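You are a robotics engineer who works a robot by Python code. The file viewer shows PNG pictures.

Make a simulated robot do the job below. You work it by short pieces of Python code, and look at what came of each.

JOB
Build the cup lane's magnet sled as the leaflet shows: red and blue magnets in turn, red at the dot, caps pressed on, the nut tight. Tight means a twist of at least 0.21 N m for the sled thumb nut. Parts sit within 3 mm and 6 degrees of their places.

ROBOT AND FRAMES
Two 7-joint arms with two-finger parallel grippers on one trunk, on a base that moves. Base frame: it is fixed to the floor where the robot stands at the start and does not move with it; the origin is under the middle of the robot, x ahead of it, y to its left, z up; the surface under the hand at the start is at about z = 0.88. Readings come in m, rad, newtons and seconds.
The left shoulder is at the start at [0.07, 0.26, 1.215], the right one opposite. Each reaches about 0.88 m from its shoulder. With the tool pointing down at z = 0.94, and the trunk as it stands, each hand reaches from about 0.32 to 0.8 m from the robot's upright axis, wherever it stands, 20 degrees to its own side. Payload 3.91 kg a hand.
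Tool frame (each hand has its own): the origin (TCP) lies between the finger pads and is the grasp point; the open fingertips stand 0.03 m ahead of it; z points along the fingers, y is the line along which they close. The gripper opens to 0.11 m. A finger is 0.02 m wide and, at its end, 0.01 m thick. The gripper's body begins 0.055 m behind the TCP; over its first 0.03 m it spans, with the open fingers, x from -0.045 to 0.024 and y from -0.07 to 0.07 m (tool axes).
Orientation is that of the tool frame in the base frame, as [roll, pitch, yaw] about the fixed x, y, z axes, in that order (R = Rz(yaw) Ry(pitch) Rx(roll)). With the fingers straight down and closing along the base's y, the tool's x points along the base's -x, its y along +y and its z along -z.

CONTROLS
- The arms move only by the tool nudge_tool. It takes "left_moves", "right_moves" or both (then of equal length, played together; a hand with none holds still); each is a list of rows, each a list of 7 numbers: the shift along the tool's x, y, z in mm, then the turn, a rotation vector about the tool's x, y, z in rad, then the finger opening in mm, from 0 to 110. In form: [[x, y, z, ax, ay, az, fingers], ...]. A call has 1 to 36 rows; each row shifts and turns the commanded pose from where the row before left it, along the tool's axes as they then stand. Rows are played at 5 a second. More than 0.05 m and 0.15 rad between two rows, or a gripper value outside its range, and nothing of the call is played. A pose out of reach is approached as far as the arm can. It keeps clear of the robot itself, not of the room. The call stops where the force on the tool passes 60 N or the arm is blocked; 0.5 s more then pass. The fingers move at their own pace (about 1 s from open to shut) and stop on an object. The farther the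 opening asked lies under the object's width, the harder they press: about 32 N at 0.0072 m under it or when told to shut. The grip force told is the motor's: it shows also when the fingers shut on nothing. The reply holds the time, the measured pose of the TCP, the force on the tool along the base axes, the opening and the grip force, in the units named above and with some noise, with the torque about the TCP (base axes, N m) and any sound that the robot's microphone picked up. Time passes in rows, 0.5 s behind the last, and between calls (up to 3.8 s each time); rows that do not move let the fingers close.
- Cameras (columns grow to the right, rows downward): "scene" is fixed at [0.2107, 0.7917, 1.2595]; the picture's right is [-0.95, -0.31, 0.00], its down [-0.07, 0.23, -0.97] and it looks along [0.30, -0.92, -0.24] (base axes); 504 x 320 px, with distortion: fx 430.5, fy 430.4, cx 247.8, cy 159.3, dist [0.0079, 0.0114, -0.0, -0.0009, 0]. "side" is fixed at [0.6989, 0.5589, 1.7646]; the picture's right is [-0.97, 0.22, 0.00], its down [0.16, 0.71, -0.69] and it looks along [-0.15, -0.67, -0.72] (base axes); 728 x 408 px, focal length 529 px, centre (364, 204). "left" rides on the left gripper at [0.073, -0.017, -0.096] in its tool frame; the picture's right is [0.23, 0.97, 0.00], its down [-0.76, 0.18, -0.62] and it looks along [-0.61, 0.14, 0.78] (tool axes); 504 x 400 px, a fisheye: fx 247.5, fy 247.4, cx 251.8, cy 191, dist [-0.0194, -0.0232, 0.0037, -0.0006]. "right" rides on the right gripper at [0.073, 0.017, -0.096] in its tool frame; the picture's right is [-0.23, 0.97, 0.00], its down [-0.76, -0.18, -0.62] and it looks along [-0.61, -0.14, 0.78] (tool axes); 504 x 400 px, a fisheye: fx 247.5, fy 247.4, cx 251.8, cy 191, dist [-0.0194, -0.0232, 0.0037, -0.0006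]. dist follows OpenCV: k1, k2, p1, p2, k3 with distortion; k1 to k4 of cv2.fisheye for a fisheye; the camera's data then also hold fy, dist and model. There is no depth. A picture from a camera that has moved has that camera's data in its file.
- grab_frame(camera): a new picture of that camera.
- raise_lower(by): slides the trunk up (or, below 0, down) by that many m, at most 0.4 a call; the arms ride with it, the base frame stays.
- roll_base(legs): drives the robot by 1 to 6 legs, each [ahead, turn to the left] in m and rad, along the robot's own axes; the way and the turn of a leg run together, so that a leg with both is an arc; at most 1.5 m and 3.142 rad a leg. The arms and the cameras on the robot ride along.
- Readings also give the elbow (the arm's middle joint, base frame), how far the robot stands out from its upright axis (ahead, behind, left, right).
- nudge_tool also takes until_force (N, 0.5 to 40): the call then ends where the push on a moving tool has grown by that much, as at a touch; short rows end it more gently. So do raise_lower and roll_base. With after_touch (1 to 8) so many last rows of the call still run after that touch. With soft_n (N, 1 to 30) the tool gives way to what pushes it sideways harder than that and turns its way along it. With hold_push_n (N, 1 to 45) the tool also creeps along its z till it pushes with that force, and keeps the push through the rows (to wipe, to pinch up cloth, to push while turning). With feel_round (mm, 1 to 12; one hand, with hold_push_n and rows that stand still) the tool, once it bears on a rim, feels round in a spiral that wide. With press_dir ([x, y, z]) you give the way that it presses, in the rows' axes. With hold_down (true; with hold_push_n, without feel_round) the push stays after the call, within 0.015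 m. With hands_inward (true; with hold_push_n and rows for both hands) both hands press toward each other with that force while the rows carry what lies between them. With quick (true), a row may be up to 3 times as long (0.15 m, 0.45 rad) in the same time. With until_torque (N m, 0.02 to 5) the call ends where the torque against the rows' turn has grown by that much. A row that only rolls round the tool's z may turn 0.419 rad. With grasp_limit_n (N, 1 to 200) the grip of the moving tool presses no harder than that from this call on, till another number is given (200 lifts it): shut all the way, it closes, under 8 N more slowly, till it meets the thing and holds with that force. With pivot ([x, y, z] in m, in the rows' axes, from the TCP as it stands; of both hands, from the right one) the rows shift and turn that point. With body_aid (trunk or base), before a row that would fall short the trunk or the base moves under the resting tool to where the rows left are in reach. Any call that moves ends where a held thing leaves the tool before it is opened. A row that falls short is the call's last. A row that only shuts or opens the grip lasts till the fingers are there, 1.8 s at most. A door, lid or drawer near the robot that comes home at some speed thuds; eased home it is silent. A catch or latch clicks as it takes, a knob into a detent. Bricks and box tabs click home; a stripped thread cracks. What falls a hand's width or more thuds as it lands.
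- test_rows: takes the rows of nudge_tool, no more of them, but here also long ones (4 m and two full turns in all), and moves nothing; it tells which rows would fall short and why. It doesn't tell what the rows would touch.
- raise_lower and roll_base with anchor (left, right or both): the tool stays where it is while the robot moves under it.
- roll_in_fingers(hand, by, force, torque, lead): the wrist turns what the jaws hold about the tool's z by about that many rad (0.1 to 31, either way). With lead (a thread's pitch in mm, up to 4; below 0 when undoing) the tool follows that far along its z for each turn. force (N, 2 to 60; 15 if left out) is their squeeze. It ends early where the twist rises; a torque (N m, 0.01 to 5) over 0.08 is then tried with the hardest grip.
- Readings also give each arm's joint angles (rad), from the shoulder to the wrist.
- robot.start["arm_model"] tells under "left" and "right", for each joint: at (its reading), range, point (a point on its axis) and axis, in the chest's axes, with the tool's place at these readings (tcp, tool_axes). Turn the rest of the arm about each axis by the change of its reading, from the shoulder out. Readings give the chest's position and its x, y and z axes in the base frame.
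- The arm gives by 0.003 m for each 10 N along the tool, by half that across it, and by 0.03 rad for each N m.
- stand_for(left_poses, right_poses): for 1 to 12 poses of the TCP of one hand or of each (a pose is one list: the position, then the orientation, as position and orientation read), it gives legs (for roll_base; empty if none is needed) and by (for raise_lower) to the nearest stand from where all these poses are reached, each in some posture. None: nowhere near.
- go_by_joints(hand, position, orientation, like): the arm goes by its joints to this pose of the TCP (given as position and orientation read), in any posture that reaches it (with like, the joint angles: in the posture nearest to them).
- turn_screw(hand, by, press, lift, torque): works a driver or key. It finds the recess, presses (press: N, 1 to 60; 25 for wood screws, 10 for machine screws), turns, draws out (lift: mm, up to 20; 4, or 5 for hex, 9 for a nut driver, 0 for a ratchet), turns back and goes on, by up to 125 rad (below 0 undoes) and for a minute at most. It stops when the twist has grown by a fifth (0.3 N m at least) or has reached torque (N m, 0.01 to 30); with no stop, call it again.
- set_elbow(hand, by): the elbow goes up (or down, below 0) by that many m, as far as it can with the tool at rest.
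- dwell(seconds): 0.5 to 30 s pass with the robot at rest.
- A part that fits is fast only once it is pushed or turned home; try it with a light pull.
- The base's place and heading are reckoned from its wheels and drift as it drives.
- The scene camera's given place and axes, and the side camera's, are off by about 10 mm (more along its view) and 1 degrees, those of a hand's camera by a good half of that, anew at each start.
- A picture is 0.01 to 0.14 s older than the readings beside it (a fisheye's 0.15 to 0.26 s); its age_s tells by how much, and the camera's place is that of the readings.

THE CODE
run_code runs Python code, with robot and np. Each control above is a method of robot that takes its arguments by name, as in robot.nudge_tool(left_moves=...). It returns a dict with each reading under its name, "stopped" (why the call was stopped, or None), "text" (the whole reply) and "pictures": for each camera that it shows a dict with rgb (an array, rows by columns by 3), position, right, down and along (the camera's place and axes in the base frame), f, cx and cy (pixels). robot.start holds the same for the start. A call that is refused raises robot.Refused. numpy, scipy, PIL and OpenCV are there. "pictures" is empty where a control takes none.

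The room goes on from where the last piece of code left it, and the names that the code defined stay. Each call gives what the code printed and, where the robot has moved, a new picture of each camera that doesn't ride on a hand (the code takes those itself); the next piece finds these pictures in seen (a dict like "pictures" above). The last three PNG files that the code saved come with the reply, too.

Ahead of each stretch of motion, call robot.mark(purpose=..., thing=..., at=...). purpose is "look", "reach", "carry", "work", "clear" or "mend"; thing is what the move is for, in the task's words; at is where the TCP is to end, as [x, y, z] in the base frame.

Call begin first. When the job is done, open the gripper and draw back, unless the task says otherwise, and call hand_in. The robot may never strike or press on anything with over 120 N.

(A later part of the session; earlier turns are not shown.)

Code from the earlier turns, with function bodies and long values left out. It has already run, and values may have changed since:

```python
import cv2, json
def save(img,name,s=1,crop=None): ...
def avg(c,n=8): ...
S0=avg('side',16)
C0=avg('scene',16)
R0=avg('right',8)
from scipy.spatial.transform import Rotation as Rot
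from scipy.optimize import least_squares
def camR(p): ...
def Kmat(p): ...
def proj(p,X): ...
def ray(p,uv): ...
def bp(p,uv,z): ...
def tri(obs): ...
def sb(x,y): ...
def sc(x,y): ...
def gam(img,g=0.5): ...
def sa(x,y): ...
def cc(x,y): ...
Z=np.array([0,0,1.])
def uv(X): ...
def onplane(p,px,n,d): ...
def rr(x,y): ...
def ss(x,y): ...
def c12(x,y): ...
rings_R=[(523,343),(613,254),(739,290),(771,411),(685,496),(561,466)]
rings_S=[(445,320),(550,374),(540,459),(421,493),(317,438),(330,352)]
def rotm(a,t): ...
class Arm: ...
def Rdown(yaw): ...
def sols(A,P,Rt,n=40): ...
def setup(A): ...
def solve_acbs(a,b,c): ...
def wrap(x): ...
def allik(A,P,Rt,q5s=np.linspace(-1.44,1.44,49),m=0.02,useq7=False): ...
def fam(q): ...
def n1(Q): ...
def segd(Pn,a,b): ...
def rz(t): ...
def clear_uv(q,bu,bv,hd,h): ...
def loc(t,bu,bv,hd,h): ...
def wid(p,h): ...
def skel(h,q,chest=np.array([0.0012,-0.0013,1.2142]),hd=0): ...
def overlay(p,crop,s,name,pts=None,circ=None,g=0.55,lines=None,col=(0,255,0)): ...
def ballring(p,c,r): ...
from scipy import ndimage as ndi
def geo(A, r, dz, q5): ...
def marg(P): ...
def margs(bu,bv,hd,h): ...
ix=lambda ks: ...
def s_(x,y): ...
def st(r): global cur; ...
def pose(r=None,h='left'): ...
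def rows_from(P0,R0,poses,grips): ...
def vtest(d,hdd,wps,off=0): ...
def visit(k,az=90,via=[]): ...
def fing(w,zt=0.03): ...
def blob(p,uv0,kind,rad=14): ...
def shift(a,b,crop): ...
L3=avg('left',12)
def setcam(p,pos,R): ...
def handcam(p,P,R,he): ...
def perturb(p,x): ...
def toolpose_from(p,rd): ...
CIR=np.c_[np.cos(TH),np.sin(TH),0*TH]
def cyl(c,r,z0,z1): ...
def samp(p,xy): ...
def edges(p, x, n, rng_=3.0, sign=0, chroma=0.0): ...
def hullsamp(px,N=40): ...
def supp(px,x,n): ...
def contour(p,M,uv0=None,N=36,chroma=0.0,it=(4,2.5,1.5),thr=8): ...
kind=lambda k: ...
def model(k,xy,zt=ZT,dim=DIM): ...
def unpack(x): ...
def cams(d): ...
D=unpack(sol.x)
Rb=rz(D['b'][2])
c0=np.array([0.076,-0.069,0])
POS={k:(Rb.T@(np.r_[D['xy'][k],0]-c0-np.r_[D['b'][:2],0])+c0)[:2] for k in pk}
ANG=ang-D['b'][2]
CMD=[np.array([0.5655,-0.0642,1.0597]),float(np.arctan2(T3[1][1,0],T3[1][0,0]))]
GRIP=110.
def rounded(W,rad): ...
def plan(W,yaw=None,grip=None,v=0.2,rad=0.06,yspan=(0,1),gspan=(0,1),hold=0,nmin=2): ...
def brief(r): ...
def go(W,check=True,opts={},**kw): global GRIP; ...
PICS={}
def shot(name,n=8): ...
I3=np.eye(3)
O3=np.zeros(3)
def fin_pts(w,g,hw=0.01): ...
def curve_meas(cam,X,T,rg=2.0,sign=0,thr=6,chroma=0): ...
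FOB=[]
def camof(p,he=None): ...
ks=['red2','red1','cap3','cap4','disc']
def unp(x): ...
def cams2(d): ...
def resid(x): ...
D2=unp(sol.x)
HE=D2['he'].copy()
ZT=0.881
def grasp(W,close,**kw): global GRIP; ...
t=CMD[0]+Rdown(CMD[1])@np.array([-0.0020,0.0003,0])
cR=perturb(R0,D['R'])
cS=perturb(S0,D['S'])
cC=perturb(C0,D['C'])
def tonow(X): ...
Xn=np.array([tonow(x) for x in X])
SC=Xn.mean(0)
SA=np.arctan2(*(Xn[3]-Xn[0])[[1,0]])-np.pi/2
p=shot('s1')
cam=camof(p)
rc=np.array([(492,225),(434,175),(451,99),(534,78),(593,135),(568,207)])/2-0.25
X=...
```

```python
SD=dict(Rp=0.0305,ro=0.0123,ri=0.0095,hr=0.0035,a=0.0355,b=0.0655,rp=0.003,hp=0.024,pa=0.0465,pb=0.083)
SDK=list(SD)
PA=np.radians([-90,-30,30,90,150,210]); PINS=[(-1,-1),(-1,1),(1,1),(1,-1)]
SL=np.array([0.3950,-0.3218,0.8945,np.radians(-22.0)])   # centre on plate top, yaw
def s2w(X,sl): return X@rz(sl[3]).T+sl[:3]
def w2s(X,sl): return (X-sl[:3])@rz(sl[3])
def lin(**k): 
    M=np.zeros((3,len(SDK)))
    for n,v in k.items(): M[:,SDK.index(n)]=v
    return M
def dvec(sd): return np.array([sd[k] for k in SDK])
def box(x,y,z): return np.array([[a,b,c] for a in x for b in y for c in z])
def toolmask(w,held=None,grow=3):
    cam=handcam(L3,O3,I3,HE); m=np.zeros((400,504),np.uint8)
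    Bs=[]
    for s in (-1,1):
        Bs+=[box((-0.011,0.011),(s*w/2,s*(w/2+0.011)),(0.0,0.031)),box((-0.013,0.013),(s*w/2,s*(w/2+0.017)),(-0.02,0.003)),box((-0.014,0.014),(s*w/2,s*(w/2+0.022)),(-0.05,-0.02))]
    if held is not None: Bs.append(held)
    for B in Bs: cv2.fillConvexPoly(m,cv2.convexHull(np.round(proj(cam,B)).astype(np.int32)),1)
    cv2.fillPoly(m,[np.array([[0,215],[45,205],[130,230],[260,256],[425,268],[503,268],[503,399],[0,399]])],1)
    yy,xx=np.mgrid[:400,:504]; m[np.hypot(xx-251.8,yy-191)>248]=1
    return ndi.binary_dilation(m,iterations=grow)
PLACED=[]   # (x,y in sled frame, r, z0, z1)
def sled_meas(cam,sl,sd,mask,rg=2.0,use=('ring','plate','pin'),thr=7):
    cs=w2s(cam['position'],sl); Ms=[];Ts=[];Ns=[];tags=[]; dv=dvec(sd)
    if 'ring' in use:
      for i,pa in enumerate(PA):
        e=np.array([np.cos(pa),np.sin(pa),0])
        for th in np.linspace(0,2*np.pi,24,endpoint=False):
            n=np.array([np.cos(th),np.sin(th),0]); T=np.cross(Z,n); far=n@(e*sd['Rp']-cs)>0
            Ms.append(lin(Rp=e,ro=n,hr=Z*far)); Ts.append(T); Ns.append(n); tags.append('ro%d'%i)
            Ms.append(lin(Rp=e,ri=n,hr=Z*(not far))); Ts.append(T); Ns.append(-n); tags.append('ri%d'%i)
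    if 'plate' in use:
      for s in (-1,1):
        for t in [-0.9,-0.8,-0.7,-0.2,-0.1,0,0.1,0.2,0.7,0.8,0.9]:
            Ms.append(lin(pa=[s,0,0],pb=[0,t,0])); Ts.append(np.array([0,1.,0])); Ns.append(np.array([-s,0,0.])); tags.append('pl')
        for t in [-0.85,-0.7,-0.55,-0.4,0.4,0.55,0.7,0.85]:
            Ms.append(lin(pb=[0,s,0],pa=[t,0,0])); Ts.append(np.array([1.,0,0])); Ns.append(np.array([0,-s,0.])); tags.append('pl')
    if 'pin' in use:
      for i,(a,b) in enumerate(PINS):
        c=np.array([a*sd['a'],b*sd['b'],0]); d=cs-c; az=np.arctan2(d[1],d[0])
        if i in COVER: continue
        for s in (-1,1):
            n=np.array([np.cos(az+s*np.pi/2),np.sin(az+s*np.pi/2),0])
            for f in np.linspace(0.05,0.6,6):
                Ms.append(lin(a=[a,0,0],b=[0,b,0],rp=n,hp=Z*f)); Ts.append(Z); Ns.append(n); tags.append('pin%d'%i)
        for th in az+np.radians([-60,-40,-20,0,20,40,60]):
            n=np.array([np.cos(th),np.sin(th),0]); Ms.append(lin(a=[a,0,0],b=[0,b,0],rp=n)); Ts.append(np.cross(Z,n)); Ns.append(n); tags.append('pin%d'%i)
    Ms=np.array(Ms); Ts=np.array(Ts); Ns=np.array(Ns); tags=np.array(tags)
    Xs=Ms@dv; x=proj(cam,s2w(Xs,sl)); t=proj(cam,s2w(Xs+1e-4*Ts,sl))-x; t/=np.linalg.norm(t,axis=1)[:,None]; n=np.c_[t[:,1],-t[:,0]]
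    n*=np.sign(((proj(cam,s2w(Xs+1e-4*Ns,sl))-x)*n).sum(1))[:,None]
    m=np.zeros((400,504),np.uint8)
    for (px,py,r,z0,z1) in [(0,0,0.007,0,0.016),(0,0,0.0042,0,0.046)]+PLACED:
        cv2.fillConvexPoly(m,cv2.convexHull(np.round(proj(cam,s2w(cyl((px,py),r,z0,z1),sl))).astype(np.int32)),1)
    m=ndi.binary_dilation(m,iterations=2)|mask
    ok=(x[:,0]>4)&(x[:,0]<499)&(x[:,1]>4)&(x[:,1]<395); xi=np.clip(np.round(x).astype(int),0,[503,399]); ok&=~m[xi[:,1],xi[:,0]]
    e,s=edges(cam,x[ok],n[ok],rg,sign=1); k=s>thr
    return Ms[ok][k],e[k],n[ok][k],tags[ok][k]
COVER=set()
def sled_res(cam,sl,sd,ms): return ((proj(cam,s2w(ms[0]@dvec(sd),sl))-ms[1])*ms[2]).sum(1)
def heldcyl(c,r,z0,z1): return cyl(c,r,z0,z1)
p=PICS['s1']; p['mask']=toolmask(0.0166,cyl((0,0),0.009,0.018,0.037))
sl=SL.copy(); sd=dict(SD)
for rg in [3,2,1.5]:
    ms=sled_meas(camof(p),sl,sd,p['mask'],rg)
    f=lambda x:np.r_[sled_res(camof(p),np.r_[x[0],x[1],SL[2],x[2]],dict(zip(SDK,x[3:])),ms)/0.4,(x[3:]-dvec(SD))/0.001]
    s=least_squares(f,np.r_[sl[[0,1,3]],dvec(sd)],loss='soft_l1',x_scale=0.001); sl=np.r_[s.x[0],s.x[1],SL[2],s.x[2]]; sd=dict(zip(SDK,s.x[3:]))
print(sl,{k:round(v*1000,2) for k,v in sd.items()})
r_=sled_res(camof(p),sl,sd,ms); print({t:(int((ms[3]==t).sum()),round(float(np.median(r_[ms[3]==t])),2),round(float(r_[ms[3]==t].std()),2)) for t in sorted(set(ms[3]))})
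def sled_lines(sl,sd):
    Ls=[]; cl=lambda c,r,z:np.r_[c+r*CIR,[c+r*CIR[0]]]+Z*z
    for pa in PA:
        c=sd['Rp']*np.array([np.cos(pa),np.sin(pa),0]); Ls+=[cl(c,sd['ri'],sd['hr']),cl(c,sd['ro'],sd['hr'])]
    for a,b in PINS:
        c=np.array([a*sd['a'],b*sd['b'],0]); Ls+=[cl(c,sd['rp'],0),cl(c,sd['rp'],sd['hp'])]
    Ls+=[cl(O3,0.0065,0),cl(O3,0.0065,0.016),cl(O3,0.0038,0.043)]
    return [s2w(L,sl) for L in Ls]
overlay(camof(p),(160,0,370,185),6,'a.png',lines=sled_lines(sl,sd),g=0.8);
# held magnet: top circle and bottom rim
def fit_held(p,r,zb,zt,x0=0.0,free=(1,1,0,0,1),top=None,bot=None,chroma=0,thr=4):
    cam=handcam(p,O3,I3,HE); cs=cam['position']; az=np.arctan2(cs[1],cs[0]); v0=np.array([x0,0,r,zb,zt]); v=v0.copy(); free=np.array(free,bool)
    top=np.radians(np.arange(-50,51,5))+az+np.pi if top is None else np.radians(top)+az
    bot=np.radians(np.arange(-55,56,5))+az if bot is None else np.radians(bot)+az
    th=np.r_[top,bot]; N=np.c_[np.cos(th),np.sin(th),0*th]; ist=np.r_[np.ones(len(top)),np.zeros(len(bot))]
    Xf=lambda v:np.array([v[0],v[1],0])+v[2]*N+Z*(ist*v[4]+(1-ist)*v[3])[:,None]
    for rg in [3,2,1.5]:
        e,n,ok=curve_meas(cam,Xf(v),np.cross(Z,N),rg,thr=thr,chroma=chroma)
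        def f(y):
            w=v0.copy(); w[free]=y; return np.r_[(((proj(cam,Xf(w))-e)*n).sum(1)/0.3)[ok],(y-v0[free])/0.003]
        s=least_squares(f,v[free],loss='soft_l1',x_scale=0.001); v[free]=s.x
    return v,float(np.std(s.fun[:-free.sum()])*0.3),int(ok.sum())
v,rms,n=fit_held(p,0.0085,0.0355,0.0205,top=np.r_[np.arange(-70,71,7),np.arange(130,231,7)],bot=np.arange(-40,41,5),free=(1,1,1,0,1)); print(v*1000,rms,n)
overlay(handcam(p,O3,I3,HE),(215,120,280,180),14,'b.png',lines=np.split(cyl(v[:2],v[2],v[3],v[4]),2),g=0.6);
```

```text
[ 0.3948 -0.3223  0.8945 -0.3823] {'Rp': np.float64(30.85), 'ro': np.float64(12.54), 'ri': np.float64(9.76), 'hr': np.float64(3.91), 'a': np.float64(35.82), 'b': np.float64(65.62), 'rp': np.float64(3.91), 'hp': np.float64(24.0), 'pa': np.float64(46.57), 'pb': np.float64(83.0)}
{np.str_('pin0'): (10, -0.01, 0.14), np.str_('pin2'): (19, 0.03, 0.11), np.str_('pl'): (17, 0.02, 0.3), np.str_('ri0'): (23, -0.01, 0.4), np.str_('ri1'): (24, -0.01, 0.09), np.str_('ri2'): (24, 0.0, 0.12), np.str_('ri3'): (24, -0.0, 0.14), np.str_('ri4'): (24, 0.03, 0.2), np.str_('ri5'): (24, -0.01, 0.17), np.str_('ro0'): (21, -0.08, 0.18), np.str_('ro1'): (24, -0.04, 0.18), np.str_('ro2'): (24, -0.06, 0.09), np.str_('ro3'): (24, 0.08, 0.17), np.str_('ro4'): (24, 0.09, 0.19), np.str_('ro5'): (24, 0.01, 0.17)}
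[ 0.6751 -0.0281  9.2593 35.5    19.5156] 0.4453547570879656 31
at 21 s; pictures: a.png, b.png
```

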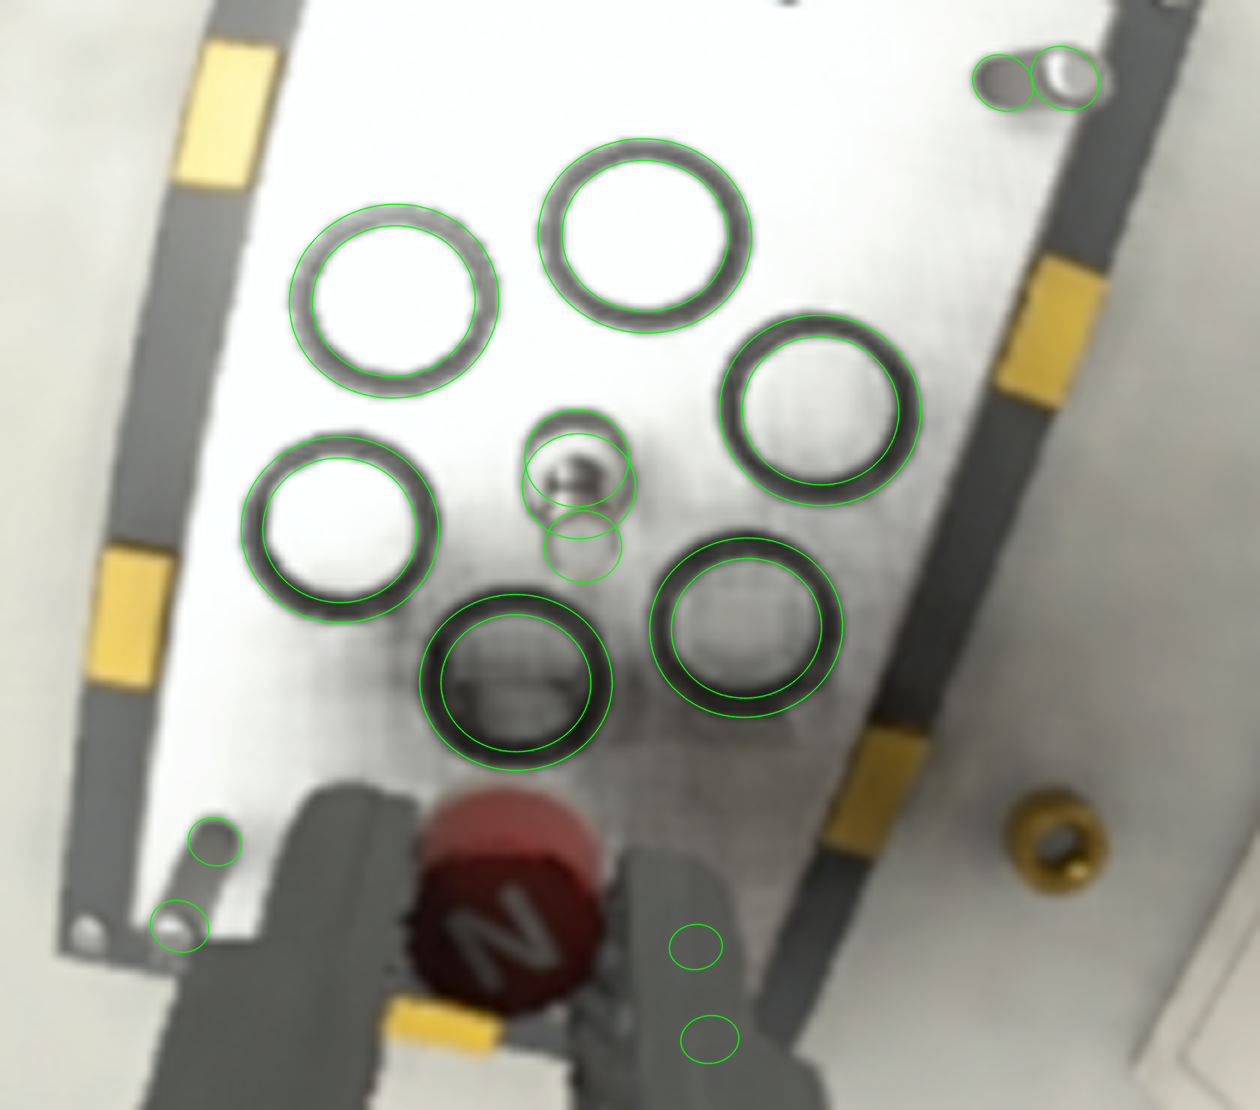

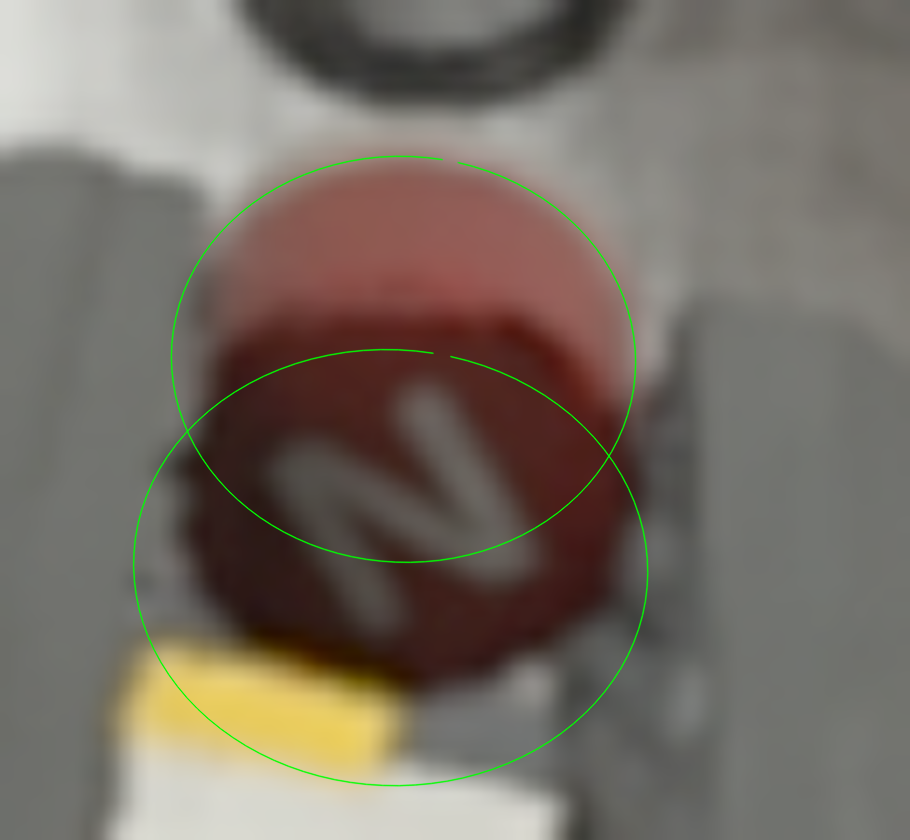

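```python
SL=sl.copy(); SD.update(sd); SD['hp']=0.026
pg=PICS['red2g']
for r0 in [0.0083,0.0085]:
    v,rms,n=fit_held(pg,r0,0.033,0.0215,x0=0.001,top=np.r_[np.arange(-40,41,7),np.arange(125,236,7)],bot=np.arange(-40,41,5),free=(1,1,0,1,1),chroma=0.5); print(v*1000,rms,n)
overlay(handcam(pg,O3,I3,HE),(215,120,280,180),14,'b.png',lines=np.split(cyl(v[:2],v[2],v[3],v[4]),2),g=0.6);
save(np.concatenate([gam(PICS[k]['rgb'][120:180,215:275],0.7) for k in ['red2g','s1']],1),'a.png',10)
```

```text
[ 1.0964  0.1961  8.3    36.7041 23.3928] 0.2376981184814963 42
[-0.3793  0.4709  8.5    39.496  25.9102] 0.2417280449135457 42
at 21 s; pictures: b.png, a.png
```

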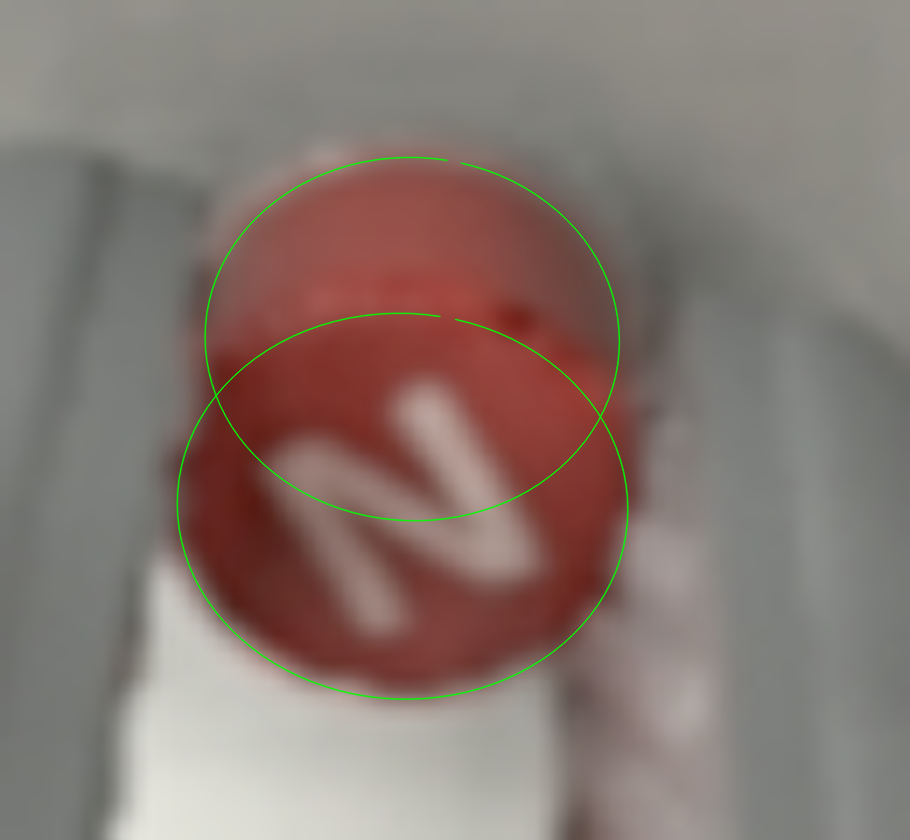

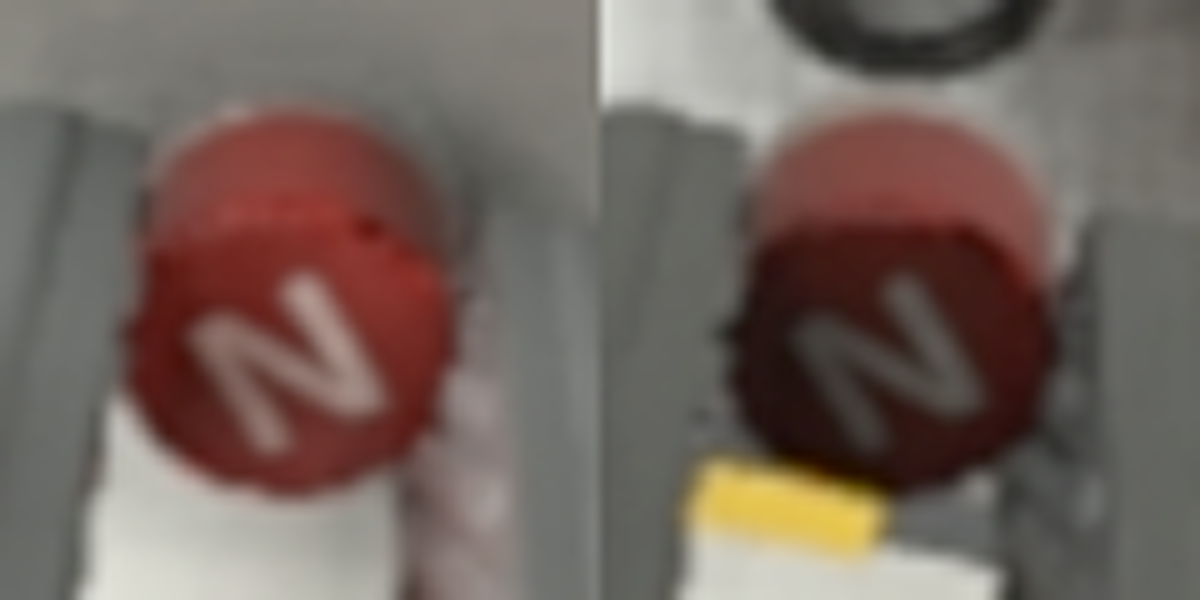

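```python
def pocket(i,sl=None): return s2w(SD['Rp']*np.array([np.cos(PA[i]),np.sin(PA[i]),0]),SL if sl is None else sl)
off=np.array([0.001,0.0001,0])
t=pocket(0)-Rdown(CMD[1])@off; t[2]=0.947
go([t],v=0.1,hold=2)
p=shot('s2'); p['mask']=PICS['s1']['mask']
overlay(camof(p),(130,0,400,220),5,'a.png',lines=sled_lines(SL,SD),g=0.8); print(p['rd'][0]-CMD[0])
```

```text
t 22.6 P [ 0.3828 -0.35    0.9469] err mm [-0.   1.8 -0.1] rot [-0.0015 -0.0011  0.0007] F [0.7, 0.1, 1.2] T [0.03, 0.03, 0.01] w 0.0166 21.7 q [ 1.36 -0.04 -2.02  1.57 -1.13 -0.21  2.  ] cz 1.408 stop None {'left_mean force': [0.04, -0.31, -0.45], 'right_mean force': [0.34, 0.09, -0.12], "left joints allow a turn about the tool's z of": [5.236, -1.047]}
[ 0.0002  0.0004 -0.0004]
at 23 s; pictures: scene, side, a.png
```

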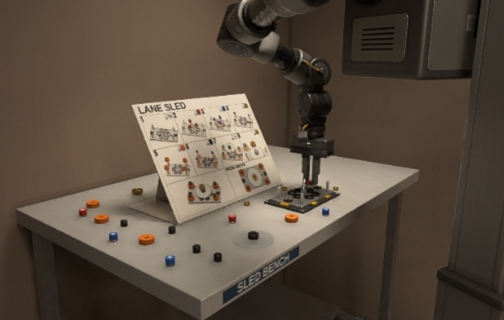

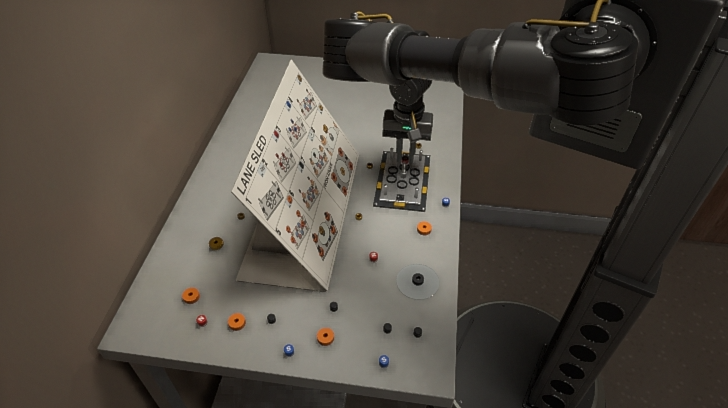

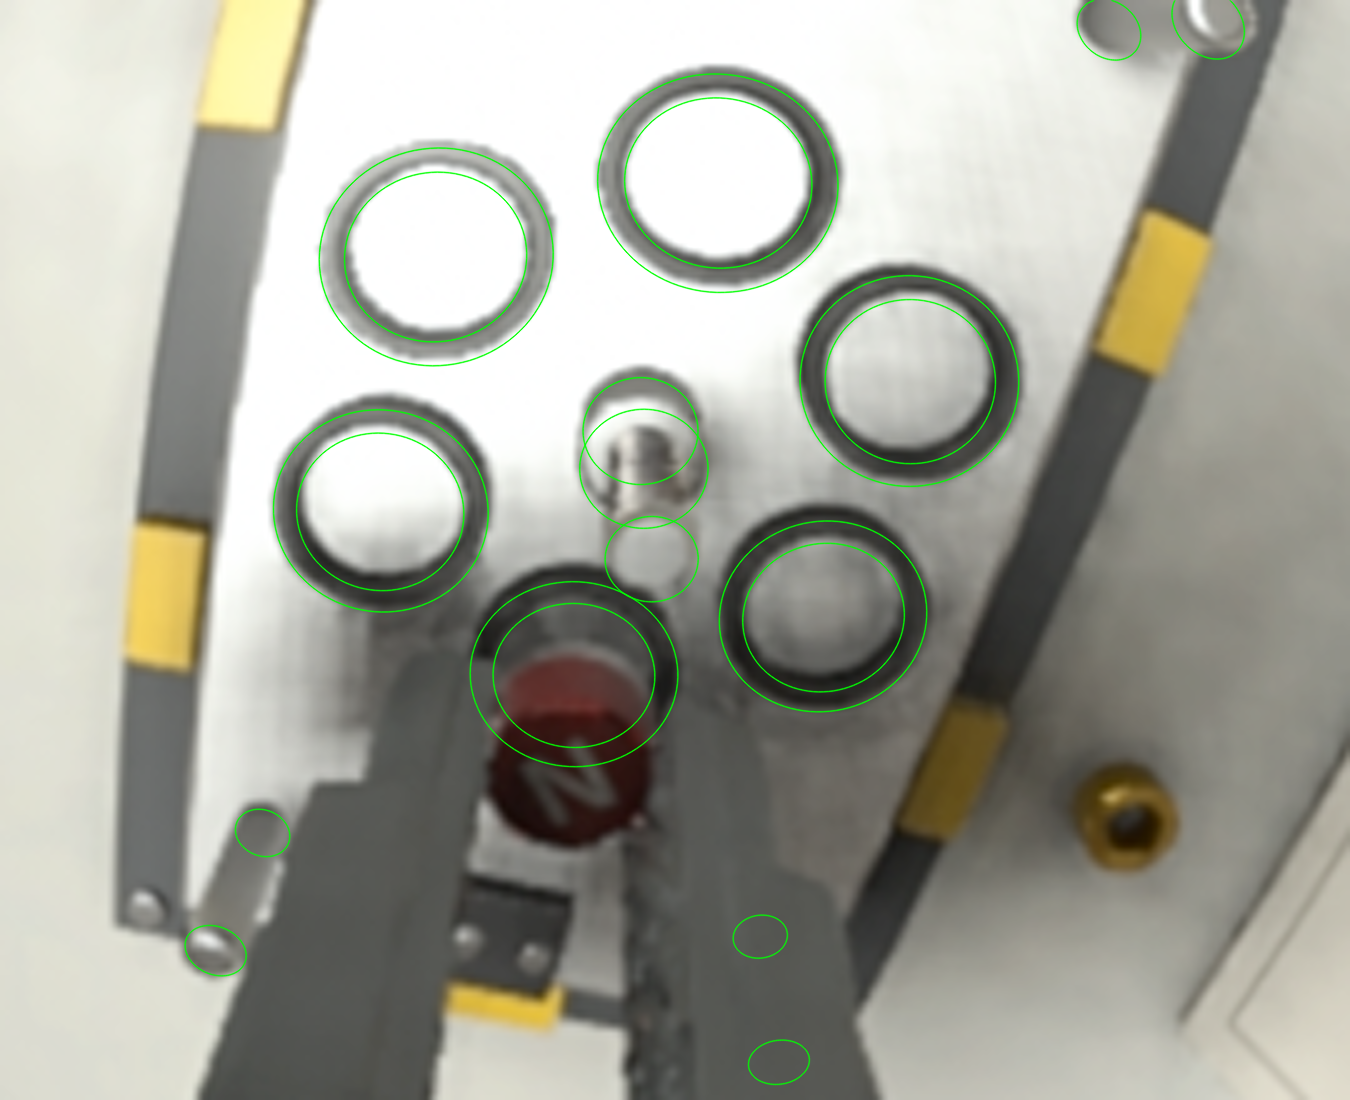

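```python
class Graph:
    def __init__(s): s.v={}; s.f={}
    def add(s,name,keys,fn,robust=True): s.f[name]=(keys,fn,robust)
    def var(s,k,x,sig=None,mu=None):
        s.v[k]=np.array(x,float)
        if sig is not None:
            m=np.array(x if mu is None else mu,float); sg=np.array(sig,float); s.add('prior_'+k,[k],lambda a,m=m,sg=sg:(a-m)/sg,False)
    def solve(s,it=6,free=None):
        ks=[k for k in s.v if free is None or k in free]; o={}; n=0
        for k in ks: o[k]=n; n+=len(s.v[k])
        for _ in range(it):
            H=np.zeros((n,n)); g=np.zeros(n)
            for name,(keys,fn,rob) in s.f.items():
                if not any(k in o for k in keys): continue
                a=[s.v[k].copy() for k in keys]; r=fn(*a); J=[]; idx=[]
                if len(r)==0: continue
                for j,k in enumerate(keys):
                    if k not in o: continue
                    for i in range(len(a[j])):
                        a[j][i]+=1e-6; J.append((fn(*a)-r)/1e-6); a[j][i]-=1e-6; idx.append(o[k]+i)
                J=np.array(J).T; w=1/(1+r*r) if rob else np.ones(len(r))
                H[np.ix_(idx,idx)]+=J.T@(w[:,None]*J); g[idx]+=J.T@(w*r)
            d=-np.linalg.solve(H+1e-3*np.eye(n),g)
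            for k in ks: s.v[k]+=d[o[k]:o[k]+len(s.v[k])]
            if np.abs(d).max()<5e-6: break
        C=np.linalg.inv(H+1e-3*np.eye(n)); s.sd={k:np.sqrt(np.diag(C)[o[k]:o[k]+len(s.v[k])]) for k in ks}
    def rms(s,name): keys,fn,_=s.f[name]; r=fn(*[s.v[k] for k in keys]); return float(np.sqrt(np.mean(r*r))) if len(r) else 0
G=Graph()
G.var('he',HE,[0.008]*3+[0.01]*3,np.zeros(6)); G.var('fin',[0.0004,0.0097],[0.0005,0.0003],[0.0002,0.01]); G.var('zt',[0.879],[0.01])
G.var('sd',dvec(SD),0.002); G.var('sl',SL,[0.02,0.02,0.02,0.1]); G.var('tilt',[0,0],0.0015)
def gpose(p,dp,tilt=(0,0)): return p['cmd'][0]+dp[:3],Rot.from_rotvec(dp[3:]).as_matrix()@p['rd'][1]
def gcam(nm): p=PICS[nm]; return handcam(p,*gpose(p,G.v['p_'+nm]),G.v['he'])
def addpic(nm): G.var('p_'+nm,np.zeros(6),[0.0006,0.0006,0.0004]+[0.0012]*3)
def addsled(nm,rg=2.0,sig=0.5,slk='sl'):
    p=PICS[nm]; ms=sled_meas(gcam(nm),G.v[slk],dict(zip(SDK,G.v['sd'])),p['mask'],rg); p['ms']=ms
    G.add('sled_'+nm,['he','p_'+nm,slk,'sd'],lambda he,dp,sl,sd,p=p,ms=ms:((proj(handcam(p,*gpose(p,dp),he),s2w(ms[0]@sd,sl))-ms[1])*ms[2]).sum(1)/sig)
# kinds: radius, bottom, top above the bench
for k,v in {'red':[0.0083,0.002,0.0155],'cap':[0.0077,0,0.013],'disc':[0.0445,0,0.001],'hub':[0.0114,0.002,0.013],'sp':[0.007,0,0.0065],'ro':[0.015,0,0.011],'nut':[0.014,0,0.0115]}.items():
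    G.var('d_'+k,v,[0.002,0.002 if k in('red','hub') else 0.0001,0.003])
dk=lambda k:'d_'+{'blue':'red'}.get(kind(k),kind(k))
xk=lambda k:'x_'+{'hub':'disc'}.get(k,k)
def gmodel(k): d=G.v[dk(k)]; zt=G.v['zt'][0]; return cyl(G.v[xk(k)],d[0],zt+d[1],zt+d[2])
for k in POS:
    if k!='hub': G.var(xk(k),POS[k],0.01)
def addpart(nm,k,it=(4,2.5,1.5),sig=0.6,uv0=None):
    p=PICS[nm]; c=contour(gcam(nm),gmodel(k),uv0,N=36,chroma=0.7 if kind(k) in('red','blue','ro') else 0.5 if kind(k) in ('sp','nut') else 0,it=it,thr=3)
    if c is None: print('no contour',nm,k); return
    e,n=c; xi=np.clip(np.round(e).astype(int),0,[503,399]); ok=~p['mask'][xi[:,1],xi[:,0]]; e,n=e[ok],n[ok]
    G.add('part_%s_%s'%(nm,k),['he','p_'+nm,xk(k),dk(k),'zt'],lambda he,dp,xy,d,zt,p=p,e=e,n=n:supp(proj(handcam(p,*gpose(p,dp),he),cyl(xy,d[0],zt[0]+d[1],zt[0]+d[2])),e,n)/sig)
for nm,w,e,n,ok in FOB:
    G.add('fin_'+nm,['he','fin'],lambda he,f,w=w,e=e,n=n,ok=ok:(((proj(handcam(L3,O3,I3,he),fin_pts(w,f[0],f[1])[0])-e)*n).sum(1)/0.6)[ok])
PICS['L3']['mask']=toolmask(0.11); PICS['red2h']['mask']=toolmask(0.036); PICS['red2g']['mask']=toolmask(0.0166)
for nm in PICS: addpic(nm)
for nm,kk in [('L3',['red2','red1','cap3','cap4','disc','hub','sp3','ro1']),('red2h',['red2','cap3','cap4','disc','hub']),('red2g',['cap3','disc','hub']),('s1',['sp2']),('s2',['sp2'])]:
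    for k in kk: addpart(nm,k,it=(6,3,1.5))
for rg in [2.5,1.5]:
    for nm in ['s1','s2']: addsled(nm,rg)
    G.solve()
def report(keys=['he','fin','zt','sl','sd']):
    for k in keys: print(k,(G.v[k]*1000).round(2),'+-',(G.sd[k]*1000).round(2) if k in G.sd else '')
report(); report([k for k in G.v if k[:2] in('p_','d_')]); print({k:round(G.rms(k),2) for k in G.f if not k.startswith('prior')})
```

```text
he [ -7.59   5.97   9.32   1.69  -4.3  -16.94] +- [0.28 0.3  0.36 1.77 2.19 1.72]
fin [0.41 9.64] +- [0.09 0.09]
zt [879.63] +- [0.82]
sl [ 394.95 -321.8   894.73 -383.43] +- [0.44 0.55 1.29 1.98]
sd [30.83 12.59  9.73  3.93 35.8  65.52  3.92 26.   46.39 83.  ] +- [0.24 0.1  0.08 0.22 0.29 0.51 0.09 2.   0.36 2.  ]
d_red [ 8.74  1.76 13.44] +- [0.11 1.07 0.98]
d_cap [ 7.78  0.   11.99] +- [0.08 0.1  0.52]
d_disc [44.54 -0.01  0.92] +- [0.23 0.1  0.47]
d_hub [11.72  2.29 12.35] +- [0.1  0.35 0.35]
d_sp [7.72 0.   6.87] +- [0.11 0.1  0.44]
d_ro [15.47  0.   10.96] +- [1.05 0.1  1.77]
d_nut [14.   0.  11.5] +- [2.  0.1 3. ]
p_L3 [-0.54 -0.28 -0.04 -0.18  0.04  0.31] +- [0.4  0.41 0.39 1.15 1.11 0.9 ]
p_red2h [ 0.07  0.88  0.06  0.28  0.13 -0.38] +- [0.36 0.36 0.27 1.16 1.06 0.84]
p_red2g [ 0.49 -0.59  0.1   0.05  0.11  0.06] +- [0.37 0.37 0.31 1.17 1.13 0.85]
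p_s1 [ 0.15  0.33  0.06 -0.08  0.    0.02] +- [0.43 0.43 0.34 1.15 1.14 0.96]
p_s2 [-0.15 -0.32 -0.19  0.04  0.25 -0.02] +- [0.43 0.43 0.31 1.15 1.13 0.96]
{'fin_L3': 0.57, 'fin_red2h': 0.56, 'part_L3_red2': 0.58, 'part_L3_red1': 0.45, 'part_L3_cap3': 0.15, 'part_L3_cap4': 0.25, 'part_L3_disc': 0.45, 'part_L3_hub': 0.19, 'part_L3_sp3': 0.38, 'part_L3_ro1': 0.16, 'part_red2h_red2': 0.61, 'part_red2h_cap3': 0.16, 'part_red2h_cap4': 0.11, 'part_red2h_disc': 0.32, 'part_red2h_hub': 0.13, 'part_red2g_cap3': 0.15, 'part_red2g_disc': 0.26, 'part_red2g_hub': 0.13, 'part_s1_sp2': 0.21, 'part_s2_sp2': 0.25, 'sled_s1': 0.42, 'sled_s2': 0.5}
at 23 s; pictures: none, as the robot has not moved
```

```python
def sync():
    global HE,SL,ZT
    HE=G.v['he'].copy(); SL=G.v['sl'].copy(); SD.update(dict(zip(SDK,G.v['sd']))); ZT=float(G.v['zt'][0])
sync()
Pg_,Rg_=gpose(PICS['red2g'],G.v['p_red2g']); print(Rg_.T@(np.r_[G.v['x_red2'],ZT]-Pg_))
v,rms,n=fit_held(pg,0.0083,0.0352,0.0232,x0=0.001,top=np.r_[np.arange(-40,41,7),np.arange(125,236,7)],bot=np.arange(-40,41,5),free=(1,1,1,1,0),chroma=0.5); print(v*1000,rms,n)
def aim(nm,target,off):
    # commanded TCP place that puts the tool point off on target, given the pose found for picture nm
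    p=PICS[nm]; P_,R_=gpose(p,G.v['p_'+nm]); return p['cmd'][0]+(target-(P_+R_@off))
def settle(t,z_slow,z_end,step=0.0012,force=3.0,lead=True):
    # go to t (xy) on the way down to z_slow, then creep to z_end until a touch
    poses=[]; Rr=Rdown(CMD[1]); a=CMD[0].copy(); b=np.r_[t[:2],z_slow]; n=max(1,int(np.ceil(np.linalg.norm(b-a)/0.0048)))
    for i in range(1,n+1):
        f=i/n; q=a+(b-a)*f; q[:2]=a[:2]+(b-a)[:2]*min(1,f*1.5); poses.append((q,Rr))
    m=int(np.ceil((z_slow-z_end)/step))
    for i in range(1,m+1): poses.append((np.r_[t[:2],z_slow+(z_end-z_slow)*i/m],Rr))
    r=st(robot.nudge_tool(left_moves=rows_from(CMD[0],Rr,poses,[GRIP]*len(poses)),until_force=force))
    CMD[0]=np.r_[t[:2],z_end if r['stopped'] is None else r['left_position'][2]]; brief(r); return r
off=np.array([0.0011,0.0,0.037]); t=aim('s2',pocket(0),off); print(t,t-CMD[0])
r=settle(t,t[2]+0.006,t[2]-0.0025)
p=shot('s3'); p['mask']=PICS['s1']['mask']; overlay(camof(p),(130,0,400,220),5,'a.png',lines=sled_lines(SL,SD),g=0.7); print(p['rd'][0]-CMD[0]); print(r['text'][:600])
```

```text
[ 0.0016 -0.0009  0.037 ]
[ 1.2322  0.1945  8.2582 36.6335 23.2   ] 0.24334833848901075 42
[ 0.3831 -0.351   0.9319] [ 0.0003  0.0008 -0.0151]
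t 25.4 P [ 0.3824 -0.3511  0.9304] err mm [-0.7 -0.1  0. ] rot [-0.0015 -0.0011  0.0007] F [0.4, -0.7, -0.3] T [0.03, 0.01, 0.0] w 0.0166 22.1 q [ 1.33 -0.05 -2.03  1.53 -1.11 -0.22  1.96] cz 1.4079 stop stopped in row 10 (left hand): the force on the tool changed by as much as was asked; the commanded pose now lies on the row's line, as far along as the tool got {"left joints allow a turn about the tool's z of": [5.236, -1.222], 'stopped in row 10 (left hand)': "the force on the tool changed by as much as was asked; the commanded pose now lies on the row's line, as far along as the tool got"}
[ 0.0001 -0.001  -0.0001]
clock: 25.4
left_position: [0.3824, -0.3511, 0.9304]
left_orientation: [3.14, 0.001, 1.198]
left_force: [0.4, -0.7, -0.3]
left_ft_torque: [0.03, 0.01, 0.0]
left_grip_width: 0.0166
left_finger_force: 22.1
left_joint angles: [1.328, -0.051, -2.032, 1.529, -1.114, -0.225, 1.962]
left_elbow: [0.5347, -0.2063, 1.3028]
right_position: [0.0699, -0.6549, 1.3304]
right_orientation: [3.141, 0.001, 2.388]
right_force: [0.5, 0.1, 0.7]
right_ft_torque: [-0.02, 0.01, 0.01]
right_grip_width: 0.11
right_finger_force: 0.0
right_joint angles: [-0.311, 2.311, 0.393, 2.126, -1.145, 0.569, 2.519]
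right_elbow: [-0.
at 25 s; pictures: scene, side, a.png
```

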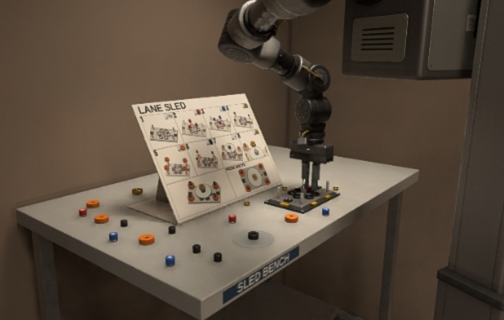

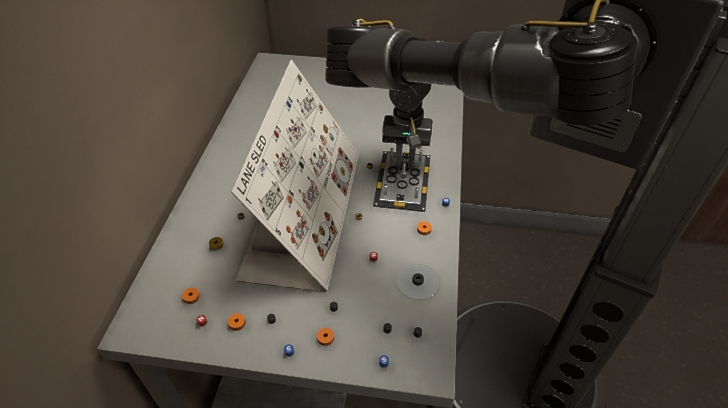

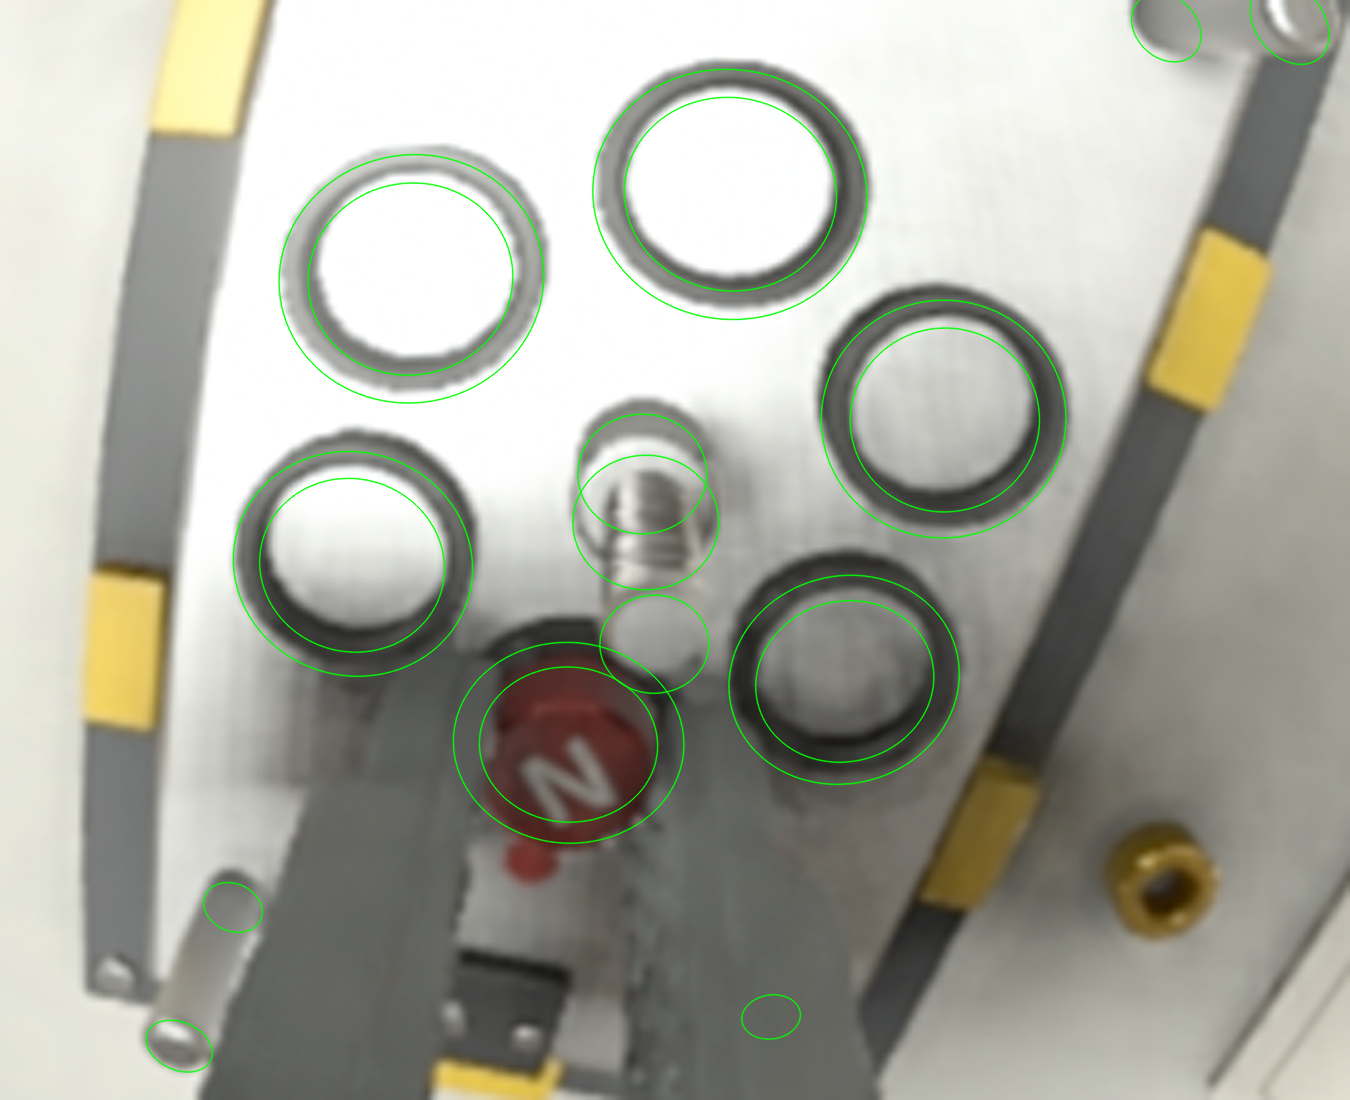

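```python
def addpic(nm,sz=0.0004,sxy=0.0006): G.var('p_'+nm,np.zeros(6),[sxy,sxy,sz]+[0.0012]*3)
addpic('s3',0.0008)
for rg in [3,1.5]: addsled('s3',rg); G.solve(3)
sync(); report(['he','zt','sl','sd','p_s3'])
CMD[0][2]+=G.v['p_s3'][2]; 
PLACED.append((*(SD['Rp']*np.array([np.cos(PA[0]),np.sin(PA[0])])),0.0087,0,0.0145))
# obstacles as point clouds, in the present frame
LFW=np.array([tonow(x) for x in [tri([(cS,sa(*a)),(cC,cc(*b))]) for a,b in [((68,855),(48,140)),((428,55),(840,58)),((836,625),(1100,692)),((645,1440),(372,975))]]]); print(LFW)
def quad(a,b,c,d,n=40,m=30):
    s,t=np.meshgrid(np.linspace(0,1,n),np.linspace(0,1,m)); s=s.ravel()[:,None]; t=t.ravel()[:,None]
    return (1-t)*((1-s)*a+s*b)+t*((1-s)*d+s*c)
def tw(u,v,z=0.0):  # bench frame anchored at the sled centre
    return s2w(np.array([u,v,0.]),SL)*[1,1,0]+Z*z
LFS=np.array([w2s(x,SL)+Z*SL[2] for x in LFW]); print(LFS)
ONT=set(k for k in POS if k not in('hub','red2'))
def obstacles(skip=()):
    Lw=[tw(*x) for x in LFS]; O={'leaflet':quad(*Lw,n=60,m=45)}
    u0=LFS[3,0]; O['strut']=quad(tw(u0+0.18,0.28,0.88),tw(u0+0.18,0.0,0.88),tw(u0+0.11,0.0,1.07),tw(u0+0.11,0.28,1.07),30,20)
    O['stud']=np.concatenate([s2w(cyl((0,0),0.004,z,z+0.005)[::8],SL) for z in (0.02,0.03,0.04)])
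    O['pins']=np.concatenate([s2w(cyl((a*SD['a'],b*SD['b']),0.004,0.014,0.028)[::8],SL) for a,b in PINS])
    if PLACED: O['placed']=np.concatenate([s2w(cyl((x,y),r,(z0+z1)/2,z1)[::4],SL) for x,y,r,z0,z1 in PLACED])
    pts=[gmodel(k)[96::6] for k in list(ONT)+(['hub'] if 'disc' in ONT else []) if k not in skip]
    if pts: O['parts']=np.concatenate(pts)
    return O
def boxd(X,lo,hi): return np.linalg.norm(np.maximum(0,np.maximum(np.array(lo)-X,X-np.array(hi))),axis=1).min()
def clearance(poses,grips,held=None,skip=(),sub=4):
    O=obstacles(skip); best={}; P0,R0_=CMD[0],Rdown(CMD[1]); g0=max(GRIP,cur['left_grip_width']*1000)
    for (P1,R1),g in zip(poses,grips):
        w=max(g,g0,cur['left_grip_width']*1000 if held is not None else 0)/2000; g0=g
        for f in np.arange(1,sub+1)/sub:
            P_=P0+(P1-P0)*f; R_=R0_@Rot.from_rotvec(f*Rot.from_matrix(R0_.T@R1).as_rotvec()).as_matrix()
            for nm,X in O.items():
                Xl=(X-P_)@R_; Xa=Xl*[1,0,1]+np.abs(Xl)*[0,1,0]
                d={'tip':min(boxd(Xa,(-0.01,w,0),(0.01,w+0.01,0.03)),boxd(Xa,(-0.012,w,-0.055),(0.012,w+0.016,0.0))),'body':min(boxd(Xl,(-0.055,-0.07,-0.11),(0.035,0.07,-0.055)),boxd(Xl,(-0.045,-0.045,-0.23),(0.045,0.045,-0.11))),'cam':boxd(Xl,(0.03,-0.04,-0.135),(0.1,0.005,-0.075))}
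                if held is not None:
                    x0,r,z0,z1=held; d['held']=np.hypot(np.maximum(0,np.hypot(Xl[:,0]-x0,Xl[:,1])-r),np.maximum(0,np.maximum(z0-Xl[:,2],Xl[:,2]-z1))).min()
                for k,v in d.items(): best[nm+'/'+k]=min(best.get(nm+'/'+k,9),v)
        P0,R0_=P1,R1
    return {k:round(v*1000,1) for k,v in best.items() if v<(0.04 if k[:4] in('leaf','stru') else 0.015)}
def move(W,pre=None,post=None,held=None,skip=(),dry=False,minc=1.5,opts={},**kw):
    global GRIP
    g_keep=GRIP
    if pre is not None: GRIP=pre
    rows,end,poses=plan(W,**kw); cl=clearance(poses,[r[6] for r in rows],held,skip); GRIP=g_keep
    if pre is not None: rows=[[0,0,0,0,0,0,float(pre)]]+rows
    if post is not None: rows=rows+[[0,0,0,0,0,0,float(post)]]
    t=robot.test_rows(left_moves=rows)['text']; print('rows',len(rows),'clear',cl,t if 'short' in t else '')
    if dry: return
    if 'short' in t or (cl and min(cl.values())<minc): raise RuntimeError('not played')
    r=st(robot.nudge_tool(left_moves=rows,**opts))
    if r['stopped'] is None: CMD[0],CMD[1]=end[0].copy(),end[1]
    else: CMD[0]=pose(r)[0]; print('STOPPED',r['stopped'])
    GRIP=rows[-1][6]; brief(r); return r
az=lambda deg: SL[3]+np.radians(deg)
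ZH=0.99
xy=G.v['x_red1']
robot.mark(purpose='reach',thing='red magnet',at=[*xy.round(4).tolist(),0.9165])
move([np.r_[CMD[0][:2],ZH],np.r_[xy,ZH],np.r_[xy,0.945]],pre=23,yaw=az(60),grip=30,rad=0.04,yspan=(0.15,0.9),gspan=(0.2,0.6),hold=1)
p=shot('red1h'); p['mask']=toolmask(0.03); addpic('red1h')
for k in ['red1']: addpart('red1h',k,it=(6,3,1.5))
overlay(gcam('red1h'),(0,0,504,280),2,'a.png',lines=[L for k in list(ONT)+['hub'] for L in np.split(gmodel(k),2)],g=0.8);
```

```text
he [ -7.62   6.05   9.27   2.22  -3.89 -16.66] +- [0.26 0.27 0.35 1.54 1.9  1.66]
zt [879.64] +- [0.82]
sl [ 395.07 -321.46  894.55 -383.75] +- [0.36 0.47 1.21 1.84]
sd [30.86 12.62  9.73  3.98 35.79 65.56  3.92 26.01 46.37 83.  ] +- [0.23 0.1  0.07 0.16 0.28 0.49 0.08 2.   0.35 2.  ]
p_s3 [-0.25 -0.66  0.31 -0.02  0.22 -0.09] +- [0.35 0.35 0.36 1.15 1.13 0.9 ]
[[ 0.7709 -0.0996  1.1436]
 [ 0.6147 -0.4884  1.1457]
 [ 0.4776 -0.4341  0.8862]
 [ 0.6339 -0.0474  0.8863]]
[[ 0.2655  0.3464  1.1436]
 [ 0.2662 -0.0725  1.1457]
 [ 0.1187 -0.0735  0.8862]
 [ 0.1189  0.3436  0.8863]]
rows 14 clear {'stud/tip': np.float64(13.0), 'placed/tip': np.float64(2.8)} 
t 29.1 P [ 0.5248 -0.1048  0.9449] err mm [ 1.3  0.4 -0.1] rot [-0.0031  0.0014 -0.0034] F [-0.5, 0.2, 0.6] T [-0.03, -0.02, 0.0] w 0.0296 0.0 q [ 1.39  0.7  -2.18  2.1  -0.98 -0.47  1.14] cz 1.4056 stop None {"left joints allow a turn about the tool's z of": [4.189, -1.92]}
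at 29 s; pictures: scene, side, a.png
```

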